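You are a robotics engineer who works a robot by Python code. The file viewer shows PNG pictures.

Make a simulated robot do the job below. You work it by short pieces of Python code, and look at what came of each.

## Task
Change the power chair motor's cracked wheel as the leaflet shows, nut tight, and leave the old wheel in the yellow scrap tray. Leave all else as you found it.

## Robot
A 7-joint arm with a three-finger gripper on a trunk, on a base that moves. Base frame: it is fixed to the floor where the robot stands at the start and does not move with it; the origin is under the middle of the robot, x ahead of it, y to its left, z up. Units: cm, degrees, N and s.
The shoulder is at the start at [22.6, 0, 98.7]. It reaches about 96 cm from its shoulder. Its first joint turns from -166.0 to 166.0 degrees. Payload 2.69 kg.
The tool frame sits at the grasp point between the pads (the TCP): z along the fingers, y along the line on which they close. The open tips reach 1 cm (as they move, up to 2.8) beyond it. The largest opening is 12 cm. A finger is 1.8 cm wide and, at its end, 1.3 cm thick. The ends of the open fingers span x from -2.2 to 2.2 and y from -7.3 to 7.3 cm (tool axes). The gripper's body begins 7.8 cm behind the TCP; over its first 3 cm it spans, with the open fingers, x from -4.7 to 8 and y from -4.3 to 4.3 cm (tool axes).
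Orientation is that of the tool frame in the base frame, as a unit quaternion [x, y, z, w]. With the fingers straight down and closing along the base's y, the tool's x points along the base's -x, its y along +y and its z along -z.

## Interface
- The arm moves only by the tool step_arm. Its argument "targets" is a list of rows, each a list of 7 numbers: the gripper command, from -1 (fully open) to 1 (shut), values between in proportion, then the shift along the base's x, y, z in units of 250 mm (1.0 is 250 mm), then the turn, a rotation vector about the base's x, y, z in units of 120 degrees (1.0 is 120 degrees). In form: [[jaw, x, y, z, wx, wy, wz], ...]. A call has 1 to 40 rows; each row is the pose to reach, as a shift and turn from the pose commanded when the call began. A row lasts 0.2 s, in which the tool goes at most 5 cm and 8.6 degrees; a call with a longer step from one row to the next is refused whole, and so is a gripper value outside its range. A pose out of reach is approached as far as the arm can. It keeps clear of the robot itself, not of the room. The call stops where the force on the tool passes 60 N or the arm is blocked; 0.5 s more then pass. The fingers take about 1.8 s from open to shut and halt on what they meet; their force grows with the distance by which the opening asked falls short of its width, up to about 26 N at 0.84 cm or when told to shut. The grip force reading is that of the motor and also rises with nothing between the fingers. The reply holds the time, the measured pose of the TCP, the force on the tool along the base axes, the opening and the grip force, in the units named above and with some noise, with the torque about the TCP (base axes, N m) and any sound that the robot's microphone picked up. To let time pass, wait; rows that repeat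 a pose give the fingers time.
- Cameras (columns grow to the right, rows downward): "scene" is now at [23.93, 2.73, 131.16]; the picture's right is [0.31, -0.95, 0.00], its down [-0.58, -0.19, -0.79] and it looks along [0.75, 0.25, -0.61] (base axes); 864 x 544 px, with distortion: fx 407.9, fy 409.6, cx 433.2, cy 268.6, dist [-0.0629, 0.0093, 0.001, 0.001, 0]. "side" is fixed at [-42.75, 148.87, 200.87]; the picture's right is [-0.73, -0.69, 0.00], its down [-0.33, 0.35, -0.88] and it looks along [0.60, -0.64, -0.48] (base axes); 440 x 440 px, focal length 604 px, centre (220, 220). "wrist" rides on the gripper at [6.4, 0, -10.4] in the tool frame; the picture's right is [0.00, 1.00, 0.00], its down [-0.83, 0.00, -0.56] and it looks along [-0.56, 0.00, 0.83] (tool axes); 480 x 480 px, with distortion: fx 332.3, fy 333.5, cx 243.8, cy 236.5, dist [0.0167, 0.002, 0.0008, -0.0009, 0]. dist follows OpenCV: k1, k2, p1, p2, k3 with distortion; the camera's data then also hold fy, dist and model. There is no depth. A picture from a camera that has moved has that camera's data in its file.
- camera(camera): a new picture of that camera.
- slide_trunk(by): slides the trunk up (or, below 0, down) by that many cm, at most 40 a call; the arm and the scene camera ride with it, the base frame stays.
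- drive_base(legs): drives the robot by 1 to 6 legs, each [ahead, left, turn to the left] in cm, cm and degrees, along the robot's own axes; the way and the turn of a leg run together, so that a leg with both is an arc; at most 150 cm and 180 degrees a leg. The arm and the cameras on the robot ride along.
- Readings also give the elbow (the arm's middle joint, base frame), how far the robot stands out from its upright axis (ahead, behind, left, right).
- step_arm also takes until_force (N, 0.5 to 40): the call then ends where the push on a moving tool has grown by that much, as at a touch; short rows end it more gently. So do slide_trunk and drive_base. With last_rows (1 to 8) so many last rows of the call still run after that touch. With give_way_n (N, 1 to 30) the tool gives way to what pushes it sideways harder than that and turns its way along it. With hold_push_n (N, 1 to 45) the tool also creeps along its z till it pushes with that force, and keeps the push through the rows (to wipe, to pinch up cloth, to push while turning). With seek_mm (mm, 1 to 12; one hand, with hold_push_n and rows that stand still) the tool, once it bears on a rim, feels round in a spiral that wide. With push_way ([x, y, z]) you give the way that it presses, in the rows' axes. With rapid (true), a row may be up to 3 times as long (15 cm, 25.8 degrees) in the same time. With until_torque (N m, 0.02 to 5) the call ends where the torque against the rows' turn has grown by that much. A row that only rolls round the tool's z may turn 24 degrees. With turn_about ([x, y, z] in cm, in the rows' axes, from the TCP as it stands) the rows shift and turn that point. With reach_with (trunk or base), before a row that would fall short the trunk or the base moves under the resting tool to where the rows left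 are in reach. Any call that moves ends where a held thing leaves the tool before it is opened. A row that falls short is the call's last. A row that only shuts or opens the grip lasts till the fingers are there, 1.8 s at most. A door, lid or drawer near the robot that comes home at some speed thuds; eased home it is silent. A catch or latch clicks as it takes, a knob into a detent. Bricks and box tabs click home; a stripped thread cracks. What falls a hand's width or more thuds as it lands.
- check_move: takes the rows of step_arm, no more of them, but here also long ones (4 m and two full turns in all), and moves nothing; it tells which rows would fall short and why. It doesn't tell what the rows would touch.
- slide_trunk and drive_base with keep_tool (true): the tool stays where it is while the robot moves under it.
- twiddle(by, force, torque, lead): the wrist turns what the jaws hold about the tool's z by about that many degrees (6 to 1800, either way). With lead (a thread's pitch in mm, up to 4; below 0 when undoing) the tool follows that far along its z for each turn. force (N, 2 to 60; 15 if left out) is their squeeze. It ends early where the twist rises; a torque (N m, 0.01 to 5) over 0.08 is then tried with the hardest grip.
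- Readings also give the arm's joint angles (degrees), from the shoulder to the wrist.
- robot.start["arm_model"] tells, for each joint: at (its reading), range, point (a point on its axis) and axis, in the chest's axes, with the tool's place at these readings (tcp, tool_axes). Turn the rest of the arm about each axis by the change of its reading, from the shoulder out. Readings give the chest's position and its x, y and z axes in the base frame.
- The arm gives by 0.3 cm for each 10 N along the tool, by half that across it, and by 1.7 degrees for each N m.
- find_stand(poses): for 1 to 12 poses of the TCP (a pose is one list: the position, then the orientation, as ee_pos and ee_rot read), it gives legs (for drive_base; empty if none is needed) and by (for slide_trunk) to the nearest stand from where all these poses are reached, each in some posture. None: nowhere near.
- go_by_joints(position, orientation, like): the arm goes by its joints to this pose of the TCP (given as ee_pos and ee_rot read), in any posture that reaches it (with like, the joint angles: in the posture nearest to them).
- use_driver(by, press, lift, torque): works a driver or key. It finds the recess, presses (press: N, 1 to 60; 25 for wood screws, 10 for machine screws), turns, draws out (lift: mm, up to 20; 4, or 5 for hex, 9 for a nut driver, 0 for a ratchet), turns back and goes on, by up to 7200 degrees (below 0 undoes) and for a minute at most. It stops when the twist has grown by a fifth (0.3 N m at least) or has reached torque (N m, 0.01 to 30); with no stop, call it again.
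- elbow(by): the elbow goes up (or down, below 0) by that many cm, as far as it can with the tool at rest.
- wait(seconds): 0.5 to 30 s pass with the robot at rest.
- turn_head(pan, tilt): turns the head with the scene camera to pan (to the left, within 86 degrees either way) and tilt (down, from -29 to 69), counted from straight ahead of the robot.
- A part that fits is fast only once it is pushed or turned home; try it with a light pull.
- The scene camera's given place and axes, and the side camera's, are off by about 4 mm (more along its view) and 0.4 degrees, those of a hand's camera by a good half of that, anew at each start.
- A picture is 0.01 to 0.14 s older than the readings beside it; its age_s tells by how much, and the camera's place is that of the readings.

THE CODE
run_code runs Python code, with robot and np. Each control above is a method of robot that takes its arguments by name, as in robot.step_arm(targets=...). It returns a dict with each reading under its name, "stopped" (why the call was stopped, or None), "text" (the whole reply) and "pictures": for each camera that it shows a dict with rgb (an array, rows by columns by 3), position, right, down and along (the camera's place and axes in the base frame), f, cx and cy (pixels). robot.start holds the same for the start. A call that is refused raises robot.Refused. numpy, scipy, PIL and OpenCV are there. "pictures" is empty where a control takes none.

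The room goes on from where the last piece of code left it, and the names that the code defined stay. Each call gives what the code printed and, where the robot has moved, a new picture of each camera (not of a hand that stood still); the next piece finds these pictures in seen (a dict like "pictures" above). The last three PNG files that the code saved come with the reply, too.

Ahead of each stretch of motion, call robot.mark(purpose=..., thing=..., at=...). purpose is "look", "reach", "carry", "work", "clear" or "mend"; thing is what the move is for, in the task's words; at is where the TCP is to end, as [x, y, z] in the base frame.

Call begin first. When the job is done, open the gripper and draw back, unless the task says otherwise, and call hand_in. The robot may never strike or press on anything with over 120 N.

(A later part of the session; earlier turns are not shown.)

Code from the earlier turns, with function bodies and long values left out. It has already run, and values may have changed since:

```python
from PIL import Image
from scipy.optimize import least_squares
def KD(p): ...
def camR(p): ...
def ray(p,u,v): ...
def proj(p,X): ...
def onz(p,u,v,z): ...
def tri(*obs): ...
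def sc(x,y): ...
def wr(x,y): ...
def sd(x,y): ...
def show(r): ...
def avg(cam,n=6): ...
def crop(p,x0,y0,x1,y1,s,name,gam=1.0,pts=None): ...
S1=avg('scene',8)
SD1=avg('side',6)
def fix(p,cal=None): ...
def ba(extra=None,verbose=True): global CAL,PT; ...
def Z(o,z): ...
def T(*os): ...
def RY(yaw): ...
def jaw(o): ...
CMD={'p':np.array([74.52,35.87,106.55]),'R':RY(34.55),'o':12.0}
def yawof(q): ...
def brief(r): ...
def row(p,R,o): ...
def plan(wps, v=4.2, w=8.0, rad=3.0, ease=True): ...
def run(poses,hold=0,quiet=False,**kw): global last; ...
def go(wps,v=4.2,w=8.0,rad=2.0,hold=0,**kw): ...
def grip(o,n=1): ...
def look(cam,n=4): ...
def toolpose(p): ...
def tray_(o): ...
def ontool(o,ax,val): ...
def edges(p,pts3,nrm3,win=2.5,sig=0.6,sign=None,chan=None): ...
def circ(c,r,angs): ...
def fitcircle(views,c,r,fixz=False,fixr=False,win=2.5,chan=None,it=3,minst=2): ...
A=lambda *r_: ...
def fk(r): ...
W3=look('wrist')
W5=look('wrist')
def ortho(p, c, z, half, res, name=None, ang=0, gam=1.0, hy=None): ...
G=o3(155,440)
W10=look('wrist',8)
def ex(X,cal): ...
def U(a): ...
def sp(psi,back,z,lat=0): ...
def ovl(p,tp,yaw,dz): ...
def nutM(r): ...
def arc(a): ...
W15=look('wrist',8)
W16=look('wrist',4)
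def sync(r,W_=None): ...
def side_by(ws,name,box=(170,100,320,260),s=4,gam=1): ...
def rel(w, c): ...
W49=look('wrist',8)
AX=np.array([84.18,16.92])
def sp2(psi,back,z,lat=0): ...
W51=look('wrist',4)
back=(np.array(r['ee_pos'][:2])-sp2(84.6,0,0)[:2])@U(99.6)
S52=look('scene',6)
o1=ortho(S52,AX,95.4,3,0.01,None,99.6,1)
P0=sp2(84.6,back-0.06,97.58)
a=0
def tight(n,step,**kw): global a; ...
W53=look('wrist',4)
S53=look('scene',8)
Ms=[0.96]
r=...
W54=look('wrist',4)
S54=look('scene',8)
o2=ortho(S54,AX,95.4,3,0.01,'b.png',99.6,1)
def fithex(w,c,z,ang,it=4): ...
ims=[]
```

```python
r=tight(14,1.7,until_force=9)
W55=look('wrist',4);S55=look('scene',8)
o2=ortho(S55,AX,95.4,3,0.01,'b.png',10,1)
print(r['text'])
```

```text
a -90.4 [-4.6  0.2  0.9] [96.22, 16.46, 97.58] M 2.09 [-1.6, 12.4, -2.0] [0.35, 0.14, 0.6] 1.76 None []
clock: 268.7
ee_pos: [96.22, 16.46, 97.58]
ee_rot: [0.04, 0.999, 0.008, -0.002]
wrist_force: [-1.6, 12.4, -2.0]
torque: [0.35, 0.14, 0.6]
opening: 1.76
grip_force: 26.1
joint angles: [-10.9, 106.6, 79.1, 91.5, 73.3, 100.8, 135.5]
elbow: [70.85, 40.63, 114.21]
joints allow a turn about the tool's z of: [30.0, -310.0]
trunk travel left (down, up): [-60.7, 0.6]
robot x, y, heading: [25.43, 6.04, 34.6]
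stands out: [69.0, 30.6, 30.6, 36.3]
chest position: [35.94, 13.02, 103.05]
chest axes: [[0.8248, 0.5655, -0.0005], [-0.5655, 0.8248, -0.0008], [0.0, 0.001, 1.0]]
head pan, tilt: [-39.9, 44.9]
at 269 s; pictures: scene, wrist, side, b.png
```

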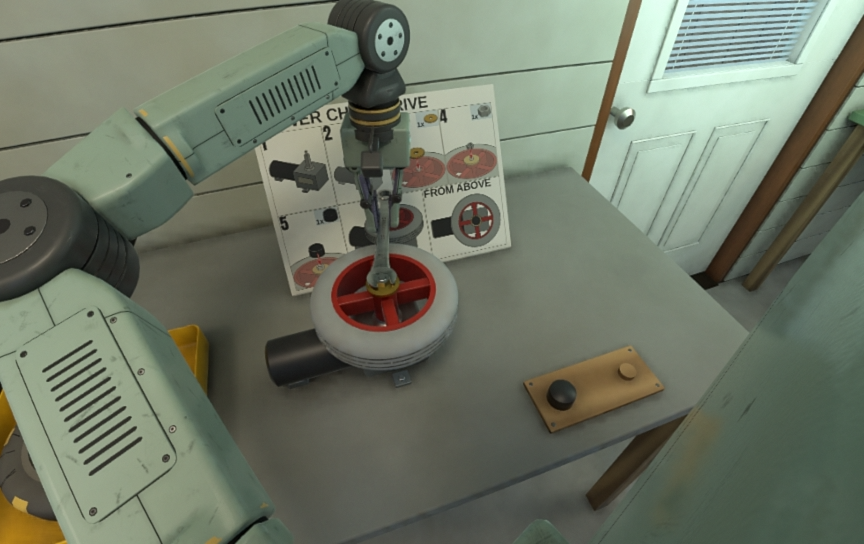

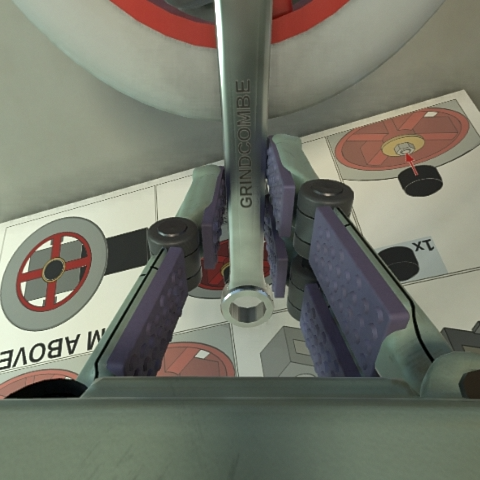

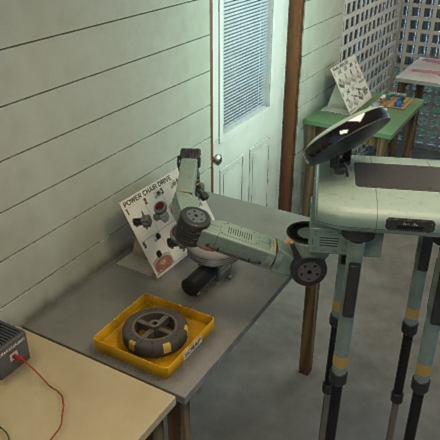

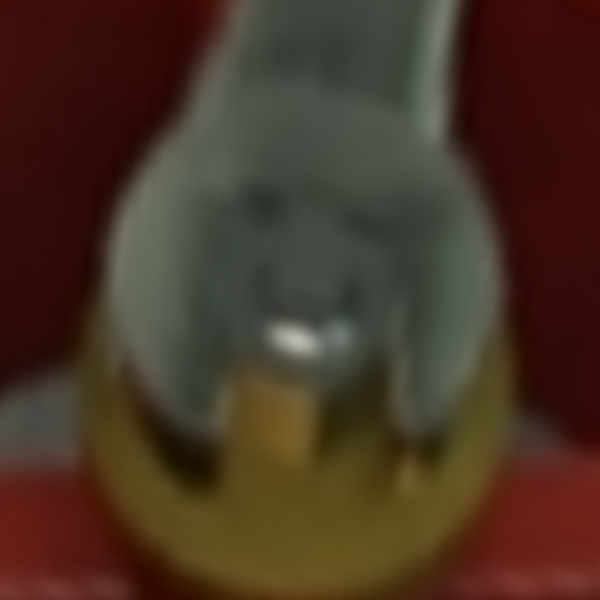

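```python
robot.mark(purpose='clear',thing='nut (spanner off)',at=[97.2,17.2,100.8])
r=tight(3,-0.95)
assert abs(nutM(r))<0.45
p=CMD['p'].copy(); b=np.r_[U(12),0]
r=go([(p+1.0*b+[0,0,.15],None,None),(p+1.2*b+[0,0,3.0],None,None)],v=0.7,rad=1)
W56=look('wrist',4);S56=look('scene',8)
o2=ortho(S56,AX,95.4,3,0.01,'b.png',10,1)
side_by((W51,W56),'a.png',box=(180,0,310,380),s=3)
```

```text
a -87.6 [-3.8  0.1  0.1] [96.2, 16.64, 97.69] M 0.03 [0.4, 2.4, -1.0] [0.06, 0.07, -0.26] 1.76 None []
t 271.4 pos [97.28, 16.95, 100.53] ypr [-3.21  0.   -0.  ] F [-0.4, -0.2, -0.4] M [0.01, -0.04, -0.02] open 1.76 gf 25.6 elb [71.02, 39.65, 114.96] J [-9.9, 108.4, 77.6, 86.6, 71.9, 102.8, 136.9] stop None
   > joints allow a turn about the tool's z of: [30.0, -310.0]
at 271 s; pictures: scene, wrist, side, b.png, a.png
```

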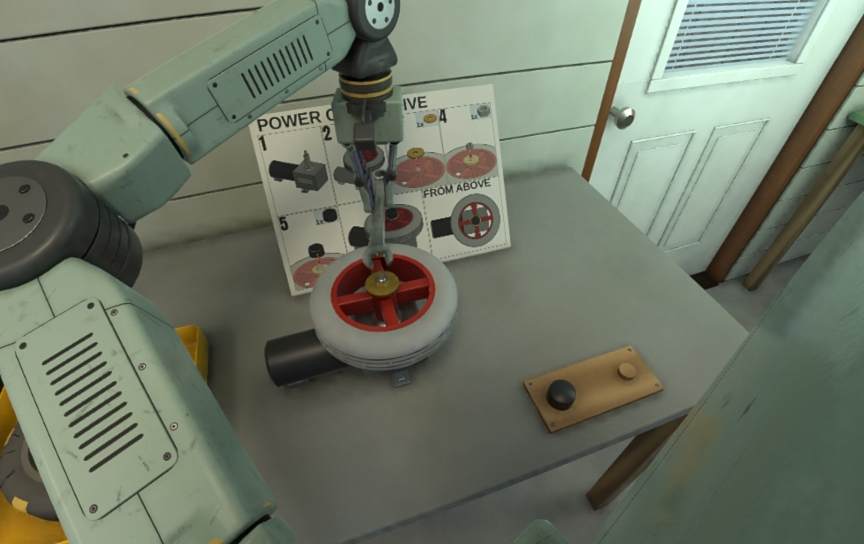

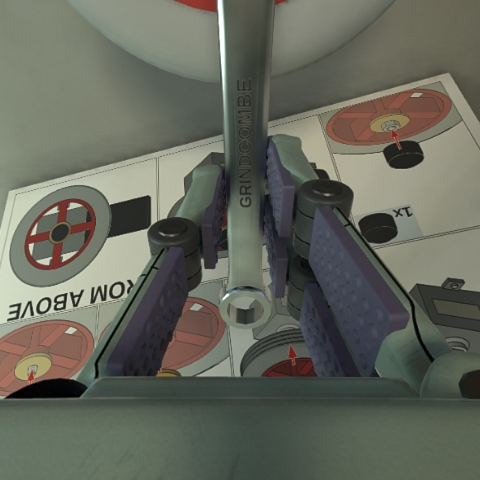

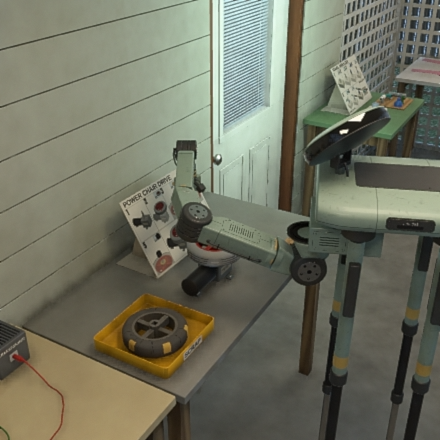

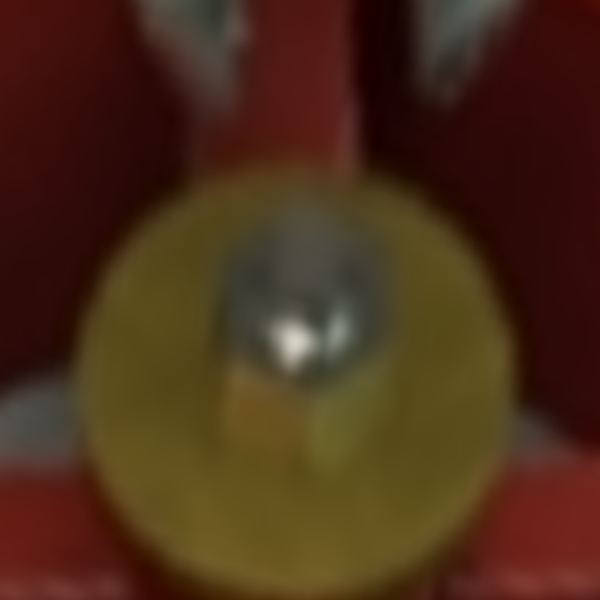

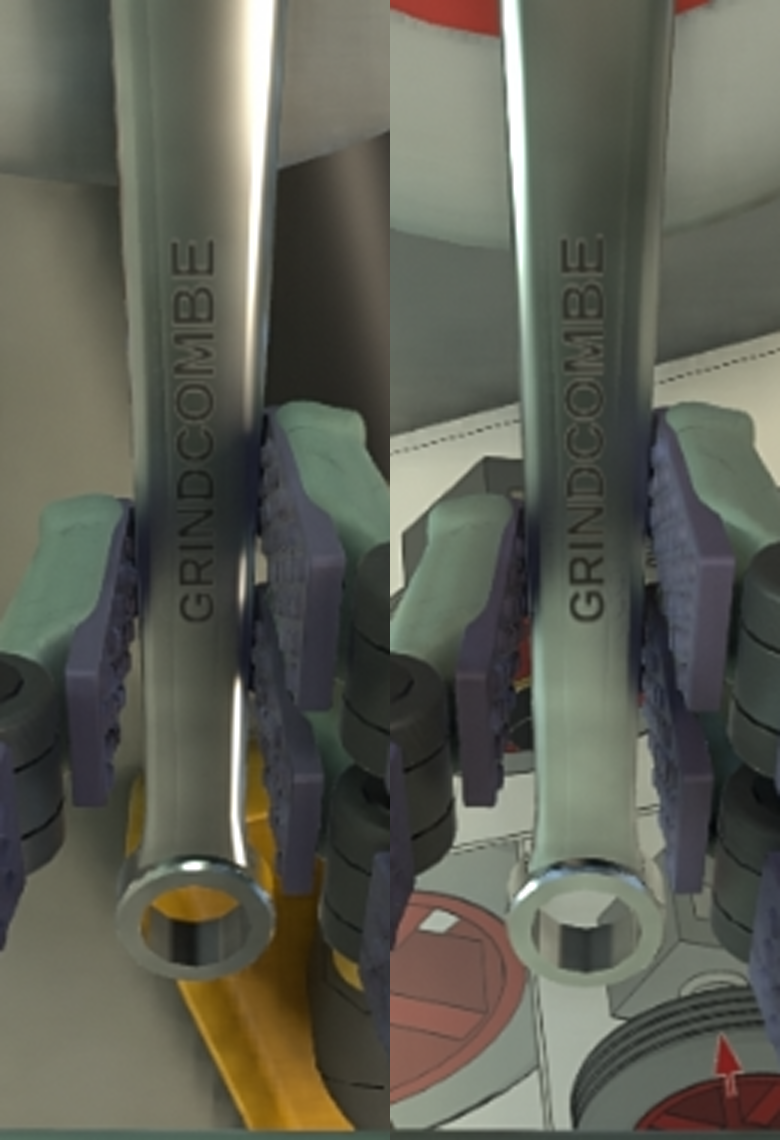

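```python
robot.mark(purpose='carry',thing='spanner (back to its place)',at=[G[0],G[1],82.85])
r=go([([93.2,0,100.8],65,None),([G[0],G[1],91],98,None),([G[0],G[1],83.9],102,None)],v=3.6,rad=2)
r=go([([G[0],G[1],82.4],None,None)],v=0.2,rad=0.01,until_force=4)
W57=look('wrist',3)
assert r['ee_pos'][2]<83.15
CMD['p']=np.array([G[0],G[1],r['ee_pos'][2]])
robot.mark(purpose='clear',thing='spanner',at=[G[0],G[1],88])
r=grip(3.2)
robot.mark(purpose='reach',thing='cap',at=[72.68,-6.25,83.95])
r=go([([G[0],G[1],88.5],None,3.6),([72.7,-6.25,89],82,5.6),([72.7,-6.25,84.0],80,5.4)],rad=2,hold=1)
W58=look('wrist',4)
side_by((W5,W58),'a.png',gam=.8)
print(toolpose(W58)[0],toolpose(W5)[0],fk(r))
```

```text
t 275.2 pos [92.72, -4.1, 84.05] ypr [101.77  -0.22   0.27] F [-0.2, 0.4, -1.0] M [0.06, 0.01, 0.0] open 1.76 gf 26.1 elb [77.94, 28.52, 111.52] J [12.1, 104.2, 96.5, 95.4, 76.6, 82.5, 7.0] stop None
   > joints allow a turn about the tool's z of: [160.0, -180.0]
t 277.2 pos [92.76, -4.06, 82.85] ypr [102.09  -0.27  -0.22] F [0.1, 0.6, 0.4] M [-0.03, 0.02, -0.01] open 1.76 gf 26.1 elb [78.03, 28.77, 111.04] J [11.8, 103.3, 97.2, 95.8, 77.5, 81.3, 6.4] stop stopped in row 8: the force on the tool changed by as much as was asked; the commanded pose now lies on the row's line, as far along as the tool got
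   > joints allow a turn about the tool's z of: [160.0, -180.0]
   > stopped in row 8: the force on the tool changed by as much as was asked; the commanded pose now lies on the row's line, as far along as the tool got
t 278.0 pos [92.76, -4.06, 82.85] ypr [102.09  -0.27  -0.22] F [-0.5, -0.2, -0.1] M [0.01, 0.02, -0.01] open 3.2 gf 0.1 elb [78.03, 28.77, 111.04] J [11.8, 103.3, 97.2, 95.8, 77.5, 81.4, 6.4] stop None
   > mean force: [0.23, 0.07, -0.11]
   > joints allow a turn about the tool's z of: [160.0, -180.0]
t 280.4 pos [72.76, -6.32, 83.99] ypr [79.86 -0.18  0.15] F [-0.3, -0.7, -0.2] M [-0.03, -0.02, 0.01] open 5.35 gf 0.1 elb [77.45, 29.15, 112.01] J [11.4, 104.3, 89.5, 127.3, 78.3, 82.1, -3.3] stop None
   > joints allow a turn about the tool's z of: [170.0, -170.0]
[72.732 -6.484 84.03 ] [72.762 -6.283 83.917] (array([72.7  , -6.367, 84.043]), array([79.812, -0.116,  0.294]))
at 280 s; pictures: scene, wrist, side, a.png
```

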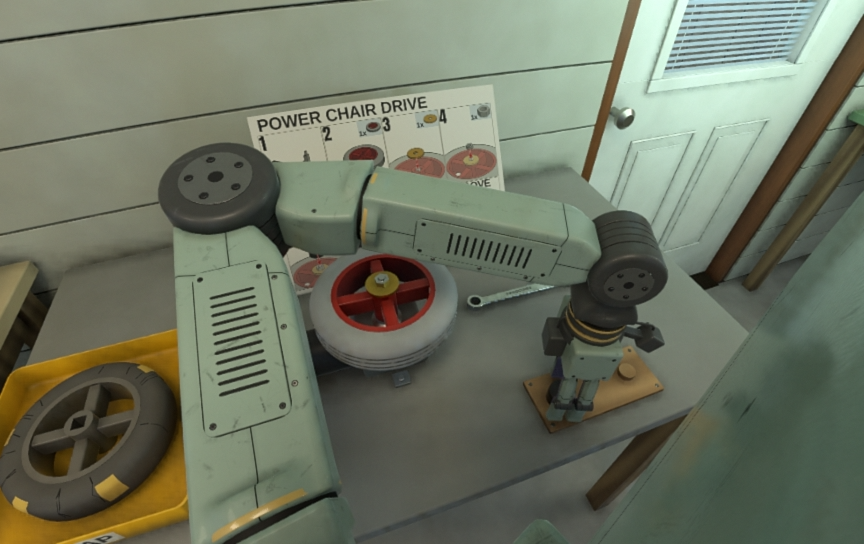

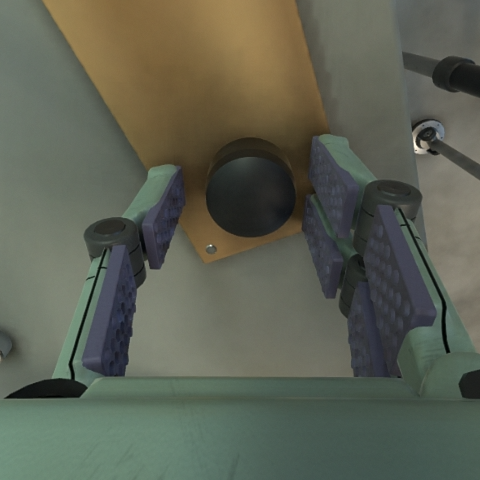

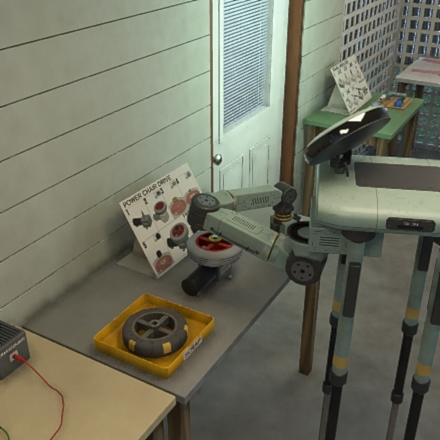

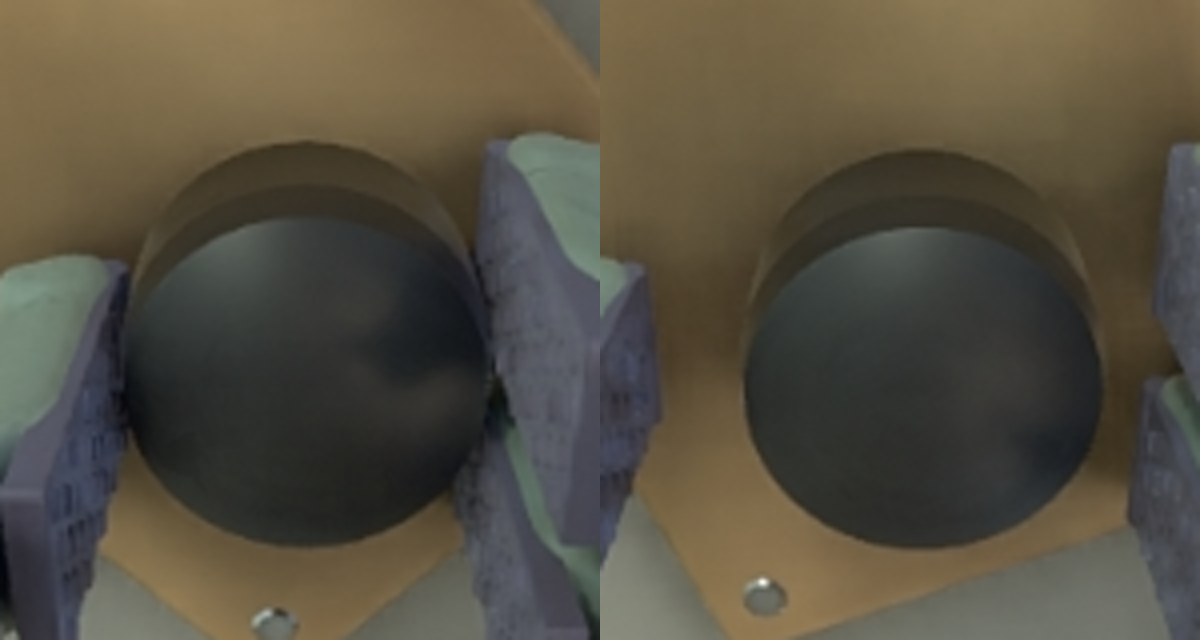

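```python
p=CMD['p']+np.r_[0.08*U(170)+0.04*U(80),-0.05]
r=run([(p,CMD['R'],4.8),(p,CMD['R'],0)])
assert 3.5<r['opening']<3.9
ZC=r['ee_pos'][2]
W59=look('wrist',4)
robot.mark(purpose='carry',thing='cap',at=[84.2,16.93,97.85])
r=go([(p+[0,0,4],None,None),([74.5,-2,100],86,None),([84.2,16.97,101.3],92,None),([84.2,16.97,99.5],92,None)],rad=2.5,hold=1)
W60=look('wrist',8);S60=look('scene',4)
side_by((W3,W59,W60),'a.png',s=3,gam=.8)
t=toolpose(W60)[0];print(t,fk(r))
def offs(w,yaw,chan,rimang):
    t=toolpose(w)[0]
    rim=fitcircle([(w,A(*[(yaw+a,yaw+b) for a,b in rimang]))],[84.2,16.9,93.4],6.9,fixr=True,win=6,it=6,chan=chan)
    cap=fitcircle([(w,A((yaw+125,yaw+235)))],[t[0],t[1],t[2]-3.3],1.9,fixz=True,fixr=True,win=5,it=6,chan=[1,1,0])
    print(rim,cap,cap[0][:2]-rim[0][:2])
offs(W60,92,[-1,1,1],[(102,257),(-30,22)])
offs(W3,13,[-1,-1,-1],[(102,150),(210,257),(-30,22)])
```

```text
t 281.6 pos [72.8, -6.44, 83.97] ypr [79.86 -0.18  0.15] F [0.0, -0.1, -0.3] M [0.05, 0.02, 0.03] open 3.71 gf 26.0 elb [77.45, 29.15, 112.01] J [11.4, 104.3, 89.4, 127.4, 78.3, 82.1, -3.4] stop None
   > joints allow a turn about the tool's z of: [170.0, -170.0]
t 284.6 pos [84.35, 16.81, 99.5] ypr [92.11  0.16 -0.  ] F [-0.6, 0.2, 0.7] M [0.01, 0.01, -0.01] open 3.71 gf 25.9 elb [64.76, 46.01, 114.55] J [-24.1, 106.5, 68.6, 114.4, 65.6, 101.6, 26.3] stop None
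   > joints allow a turn about the tool's z of: [150.0, -200.0]
[84.282 16.747 99.564] (array([84.247, 16.862, 99.663]), array([92.167,  0.083, -0.063]))
(array([84.131, 16.755, 93.457,  6.9  ]), 0.11, 46) (array([84.244, 16.636, 96.264,  1.9  ]), 0.19, 23) [ 0.113 -0.12 ]
(array([84.059, 16.891, 93.586,  6.9  ]), 0.12, 37) (array([84.135, 16.915, 94.7  ,  1.9  ]), 0.08, 28) [0.076 0.024]
at 285 s; pictures: scene, wrist, side, a.png
```

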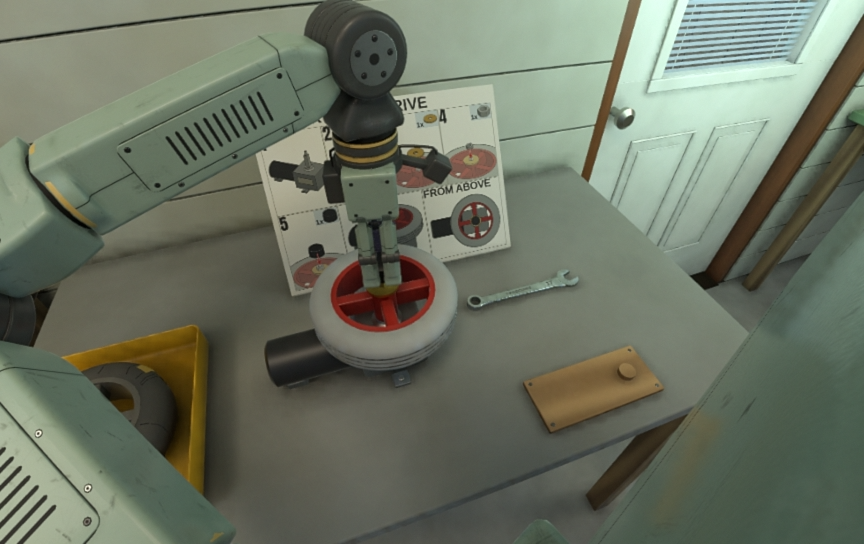

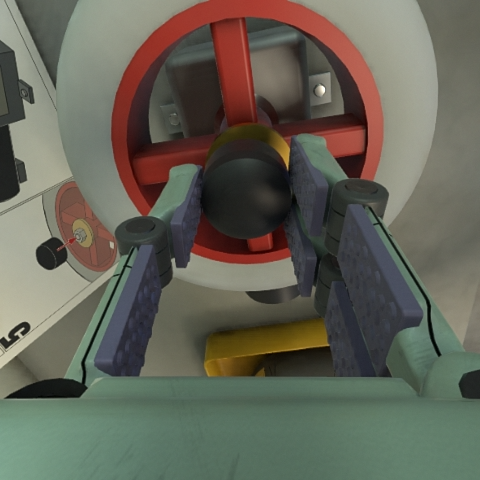

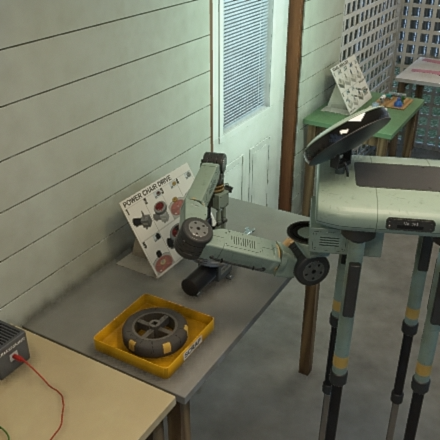

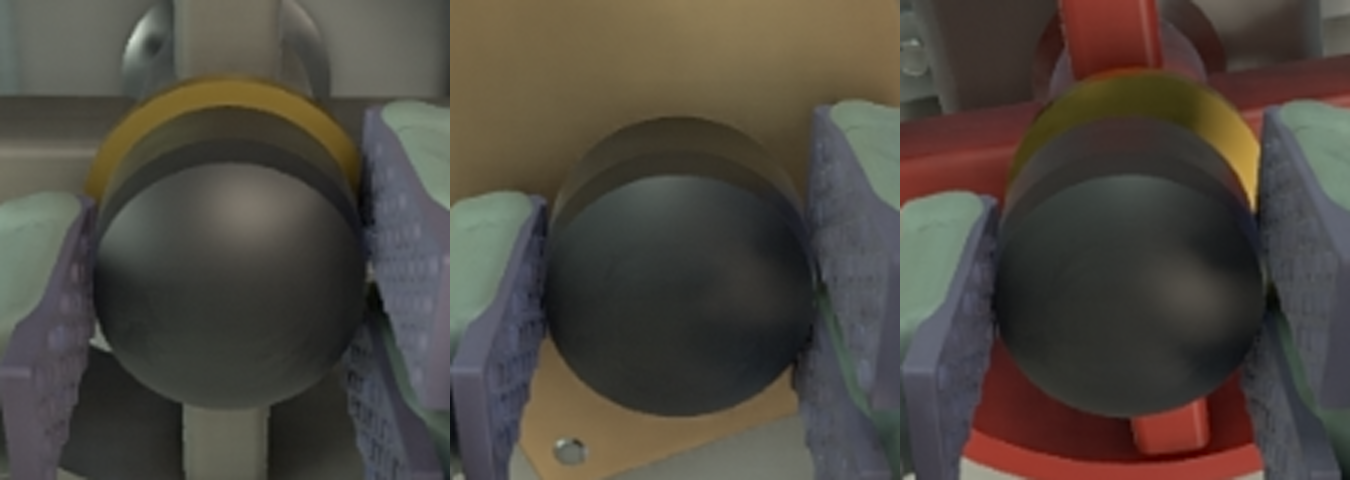

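```python
robot.mark(purpose='work',thing='cap (press on)',at=[84.15,17.0,97.9])
r=go([([84.12,17.03,99.4],None,None),([84.14,17.01,97.3],None,None)],v=0.17,rad=0.01,until_force=8)
W61=look('wrist',6)
side_by((W3,W60,W61),'a.png',s=3,gam=.8)
print(toolpose(W61)[0],fk(r));offs(W61,92,[-1,1,1],[(102,257),(-30,22)])
```

```text
t 287.7 pos [84.16, 17.08, 98.02] ypr [92.11  0.16 -0.  ] F [0.6, 1.2, 1.1] M [0.07, 0.01, -0.02] open 3.71 gf 26.5 elb [64.54, 46.73, 113.63] J [-24.5, 105.5, 69.9, 115.9, 66.9, 100.5, 26.1] stop stopped in row 13: the force on the tool changed by as much as was asked; the commanded pose now lies on the row's line, as far along as the tool got
   > joints allow a turn about the tool's z of: [150.0, -200.0]
   > stopped in row 13: the force on the tool changed by as much as was asked; the commanded pose now lies on the row's line, as far along as the tool got
[84.117 16.937 98.019] (array([84.117, 16.944, 98.21 ]), array([92.027,  0.07 ,  0.015]))
(array([84.081, 16.814, 93.407,  6.9  ]), 0.13, 43) (array([84.387, 16.813, 94.719,  1.9  ]), 1.29, 25) [ 0.306 -0.001]
at 288 s; pictures: scene, wrist, side, a.png
```

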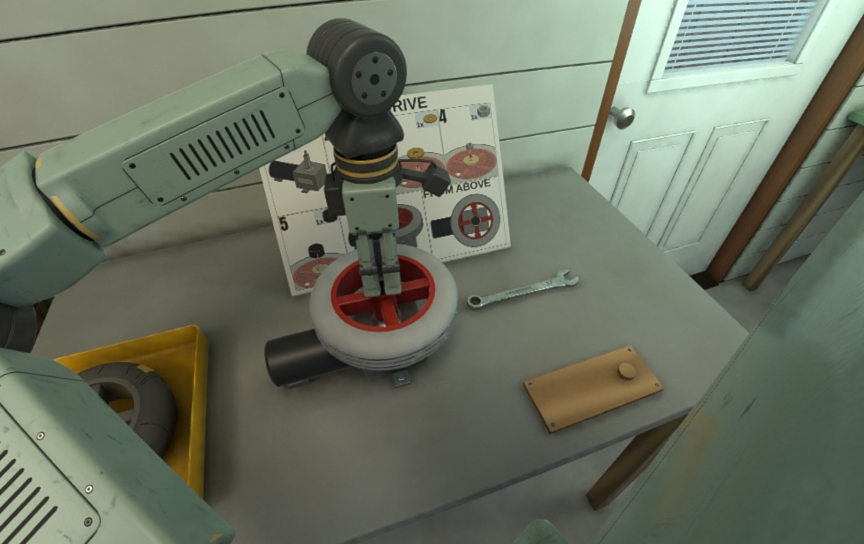

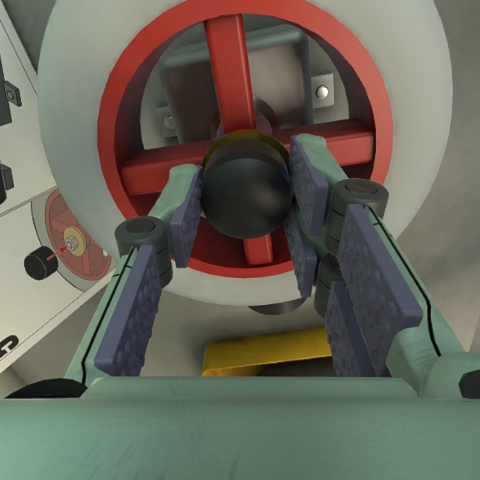

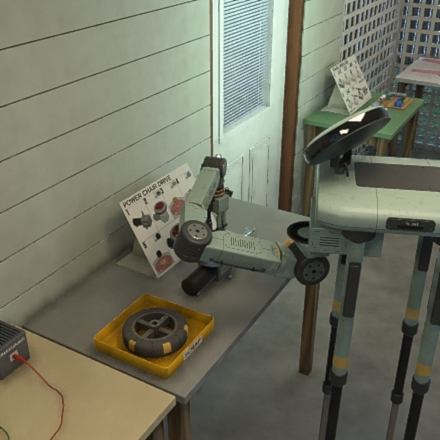

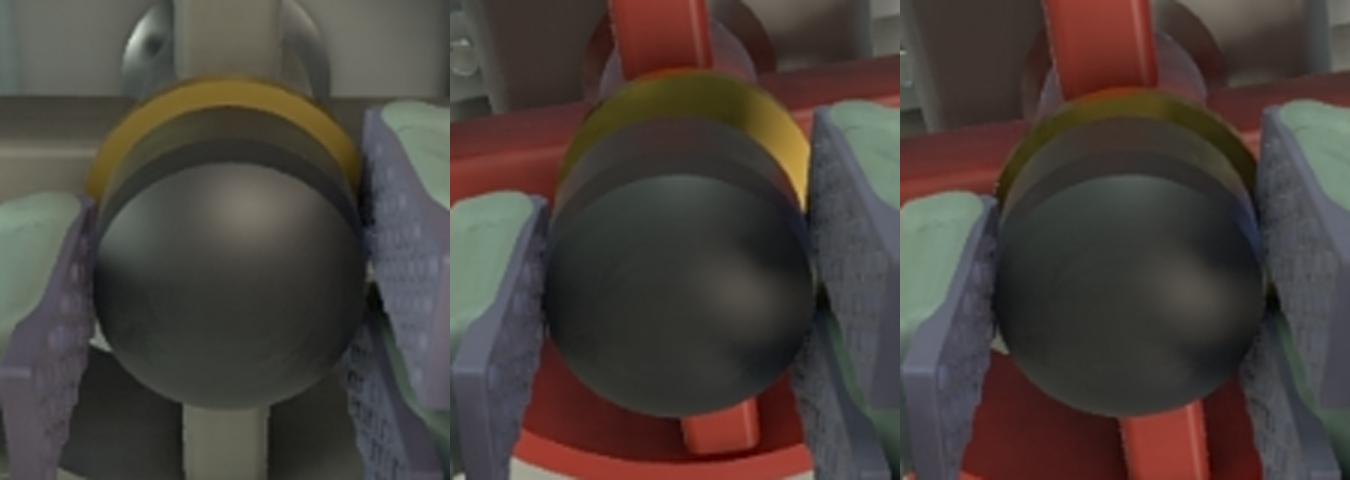

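```python
CMD['p']=np.array([84.13,17.02,98.03]);p=CMD['p'].copy()
r=run([(p-[0,0,0.12*k],CMD['R'],0) for k in range(1,11)],until_force=22)
W62=look('wrist',4);print(toolpose(W62)[0],fk(r))
p=CMD['p'].copy()
r=run([(p+[0,0,0.07*k],CMD['R'],0) for k in range(1,9)],until_force=4)
W63=look('wrist',4);print(toolpose(W63)[0],fk(r))
side_by((W61,W62,W63),'a.png',s=3,gam=.8)
```

```text
t 290.0 pos [84.13, 16.84, 97.63] ypr [92.11 -0.32  0.17] F [1.6, 2.6, 22.4] M [0.13, 0.07, -0.03] open 3.68 gf 25.5 elb [64.92, 46.36, 113.47] J [-24.5, 105.2, 70.4, 116.3, 67.6, 100.1, 25.9] stop None
   > joints allow a turn about the tool's z of: [150.0, -200.0]
   > heard: snap
[84.195 16.965 97.71 ] (array([84.056, 16.831, 97.689]), array([92.113, -0.22 ,  0.152]))
t 291.7 pos [84.13, 16.83, 97.61] ypr [92.11 -0.16  0.17] F [0.5, -0.3, 9.3] M [0.06, -0.07, 0.0] open 3.68 gf 26.4 elb [64.53, 46.4, 113.73] J [-24.5, 105.2, 70.4, 116.3, 67.5, 100.1, 26.0] stop None
   > joints allow a turn about the tool's z of: [150.0, -200.0]
[84.205 16.961 97.699] (array([84.253, 16.839, 97.608]), array([92.003, -0.082,  0.109]))
at 292 s; pictures: scene, wrist, side, a.png
```

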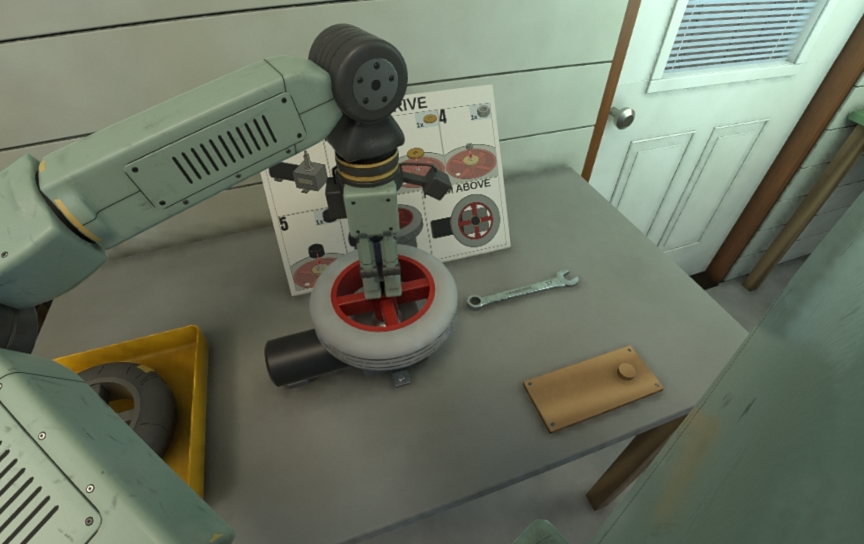

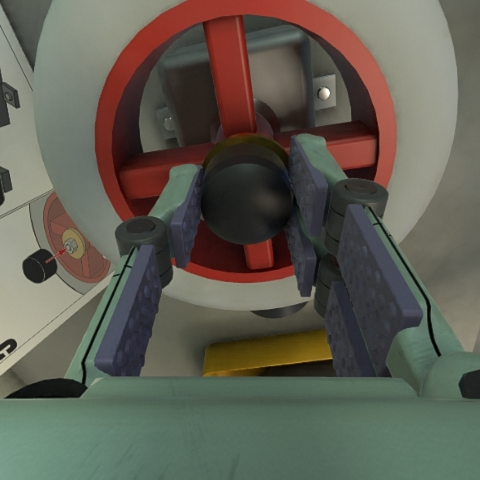

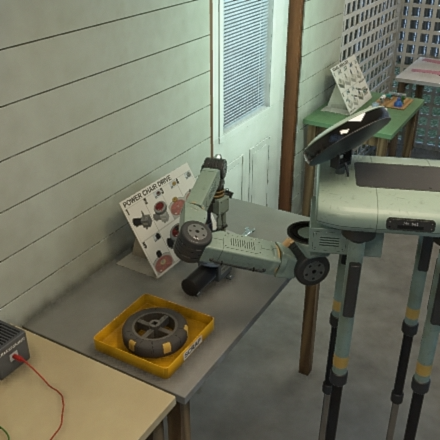

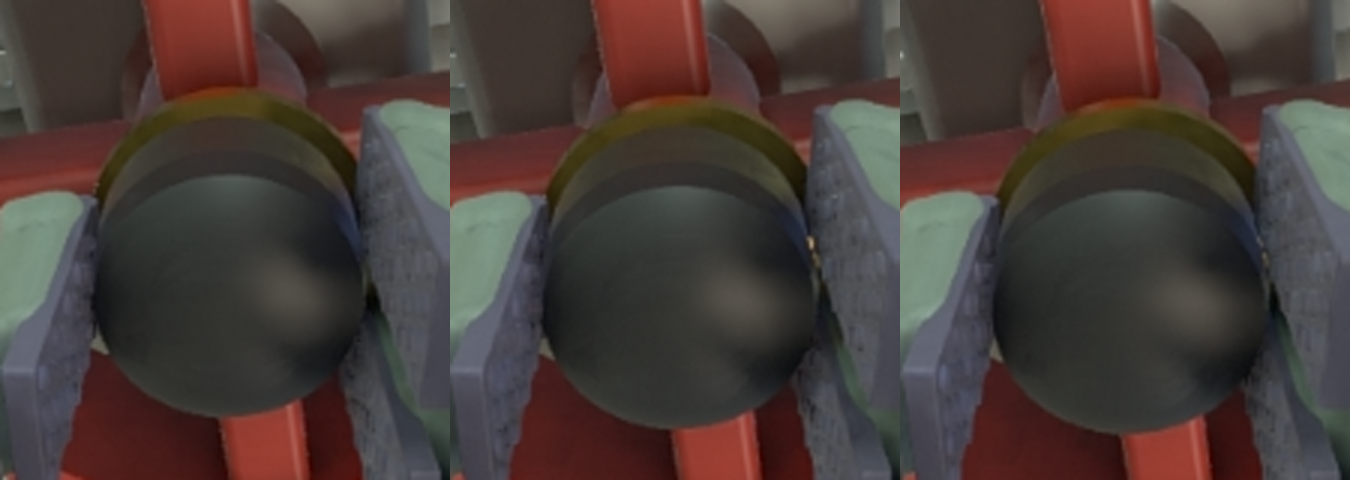

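```python
p=CMD['p'].copy()
r=run([(p+[0,0,0.07*k],CMD['R'],0) for k in range(1,9)],until_force=3.5)
W64=look('wrist',4);print(toolpose(W64)[0],fk(r))
side_by((W63,W64),'a.png',s=3,gam=.8)
```

```text
t 293.7 pos [84.13, 16.83, 97.62] ypr [92.11 -0.16  0.33] F [-1.2, 1.2, -0.5] M [0.02, -0.06, 0.03] open 3.68 gf 25.7 elb [64.63, 46.42, 113.86] J [-24.6, 105.3, 70.3, 116.4, 67.5, 100.1, 25.9] stop stopped in row 7: the force on the tool changed by as much as was asked; the commanded pose now lies on the row's line, as far along as the tool got
   > joints allow a turn about the tool's z of: [150.0, -200.0]
   > stopped in row 7: the force on the tool changed by as much as was asked; the commanded pose now lies on the row's line, as far along as the tool got
[84.204 16.967 97.698] (array([84.248, 16.873, 97.652]), array([92.087, -0.183,  0.177]))
at 294 s; pictures: scene, wrist, side, a.png
```

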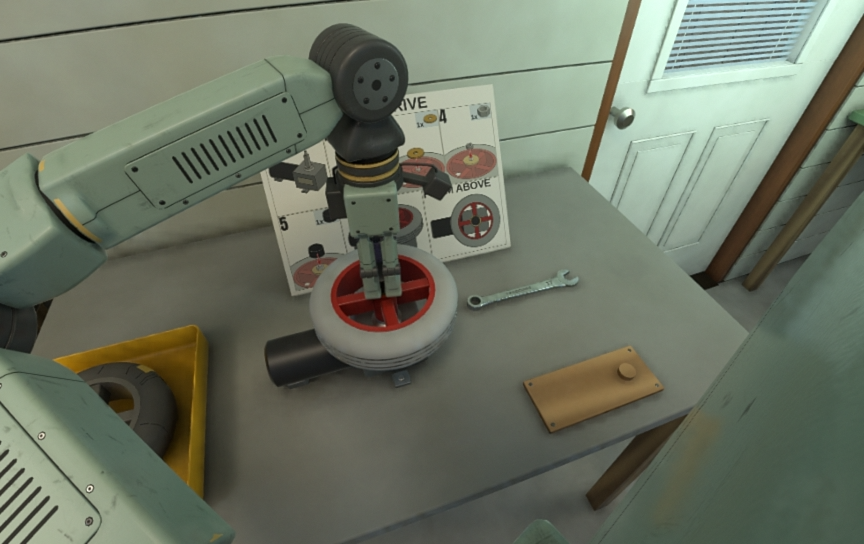

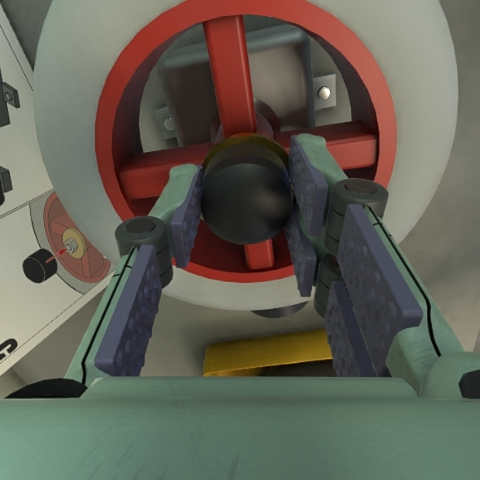

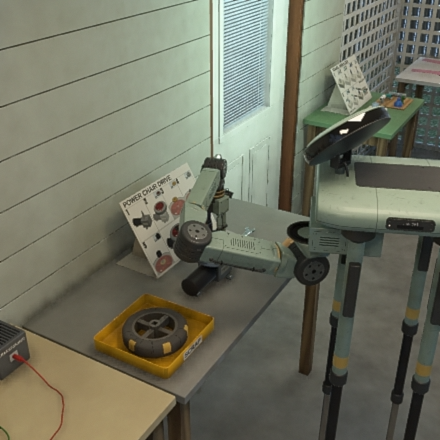

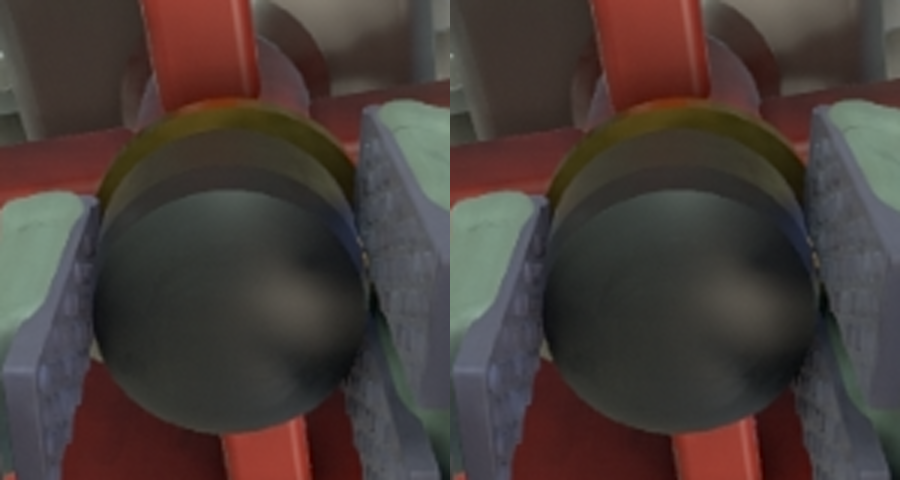

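```python
robot.mark(purpose='clear',thing='cap',at=[76,31,108])
r=grip(5.6)
p=CMD['p'].copy()
r=go([(p+[0,0,6],None,7.5),([76,31,108],None,12)],rad=2.5)
S65=look('scene',8);SD65=look('side',4)
side_by((S1,S65),'a.png',box=(300,230,470,400),s=4,gam=.8)
side_by((SD1,SD65),'b.png',box=(70,150,300,390),s=3,gam=.9)
side_by((S1,S65),'c.png',box=(355,250,410,305),s=12,gam=.6)
```

```text
t 294.4 pos [84.05, 16.87, 97.7] ypr [92.11 -0.16  0.33] F [-0.3, 0.5, 0.0] M [-0.01, 0.01, 0.03] open 5.59 gf 0.1 elb [64.92, 46.27, 113.74] J [-24.4, 105.4, 70.4, 116.4, 67.4, 100.1, 25.8] stop None
   > mean force: [0.51, 0.11, -0.13]
   > joints allow a turn about the tool's z of: [150.0, -200.0]
t 296.4 pos [75.83, 30.97, 108.11] ypr [91.78 -0.08  0.08] F [0.2, 0.5, 0.3] M [0.0, -0.04, 0.01] open 11.95 gf 0.1 elb [49.73, 51.61, 117.17] J [-50.7, 109.6, 54.2, 115.5, 54.8, 110.6, 44.7] stop None
   > joints allow a turn about the tool's z of: [130.0, -220.0]
at 296 s; pictures: scene, wrist, side, a.png, b.png, c.png
```

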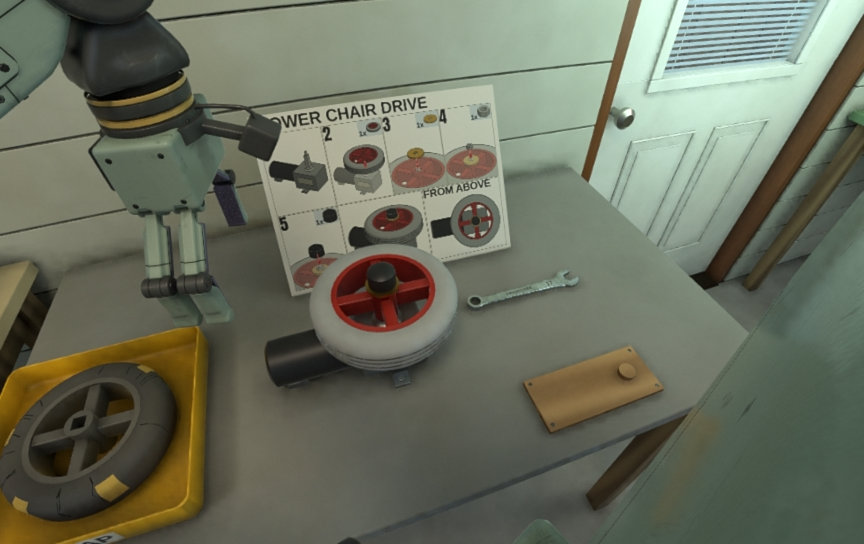

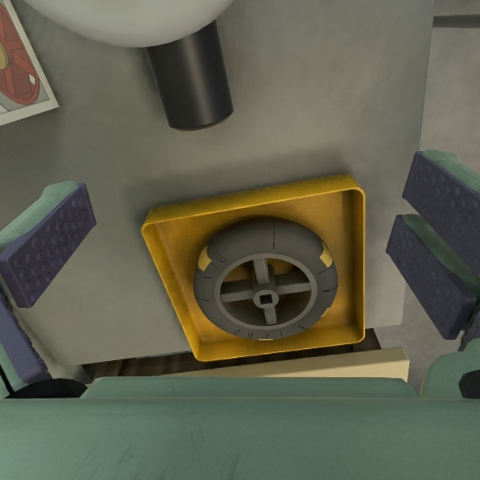

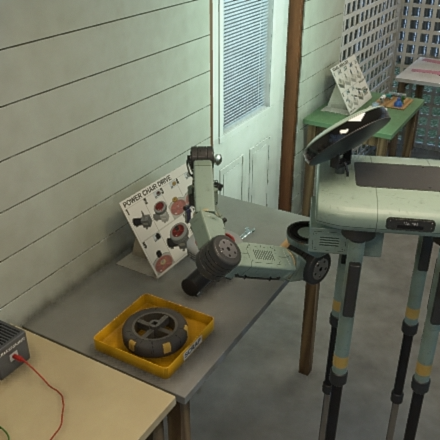

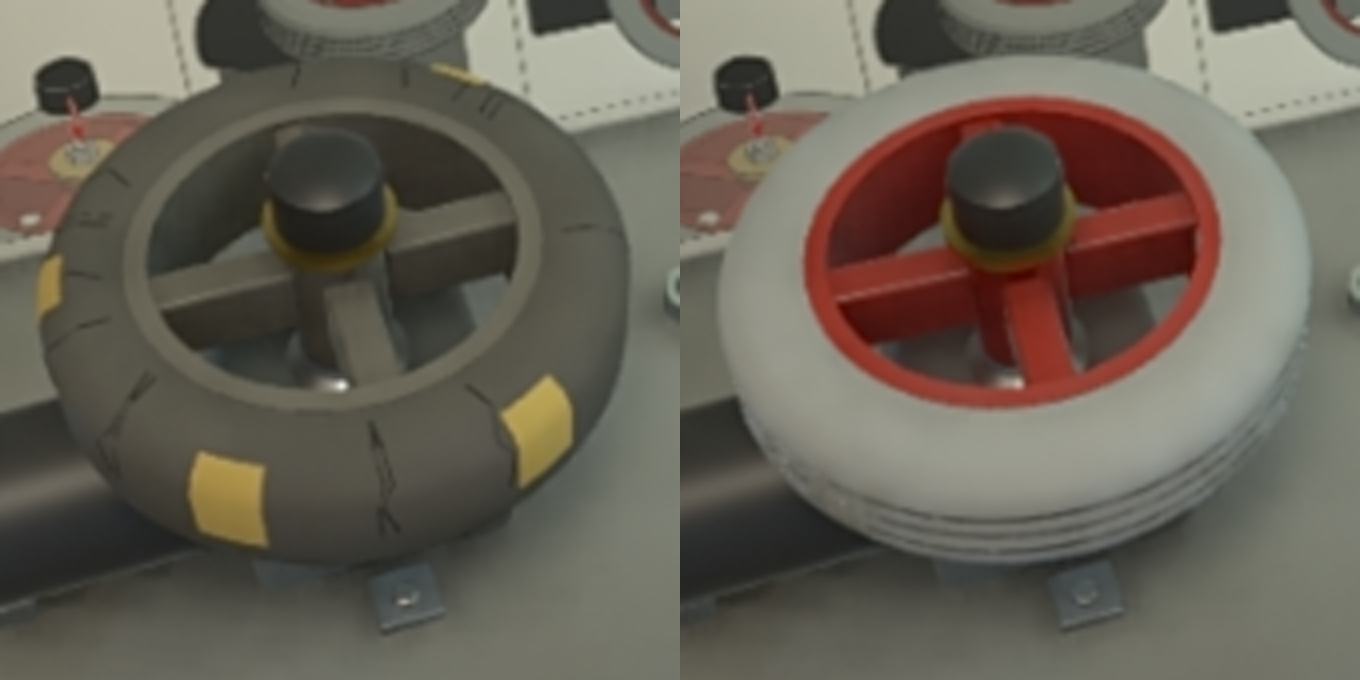

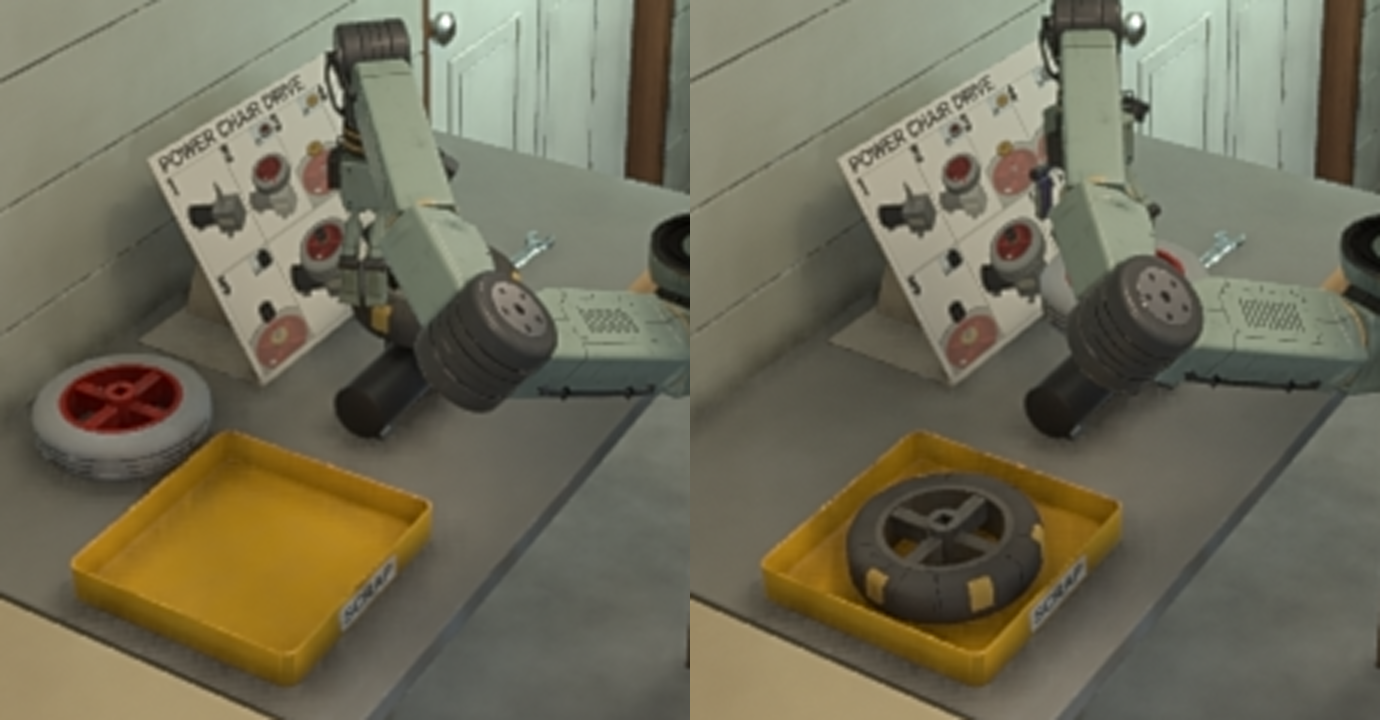

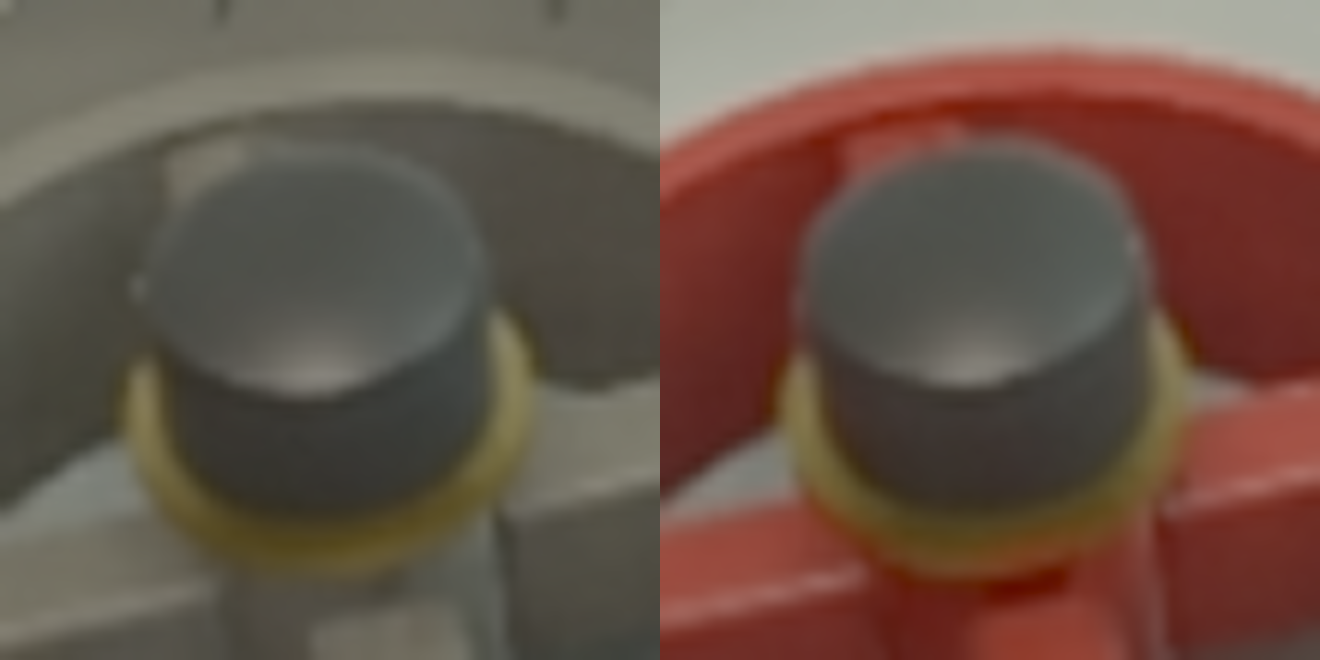

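Request:
hand_in()

```text
Handed in.
```

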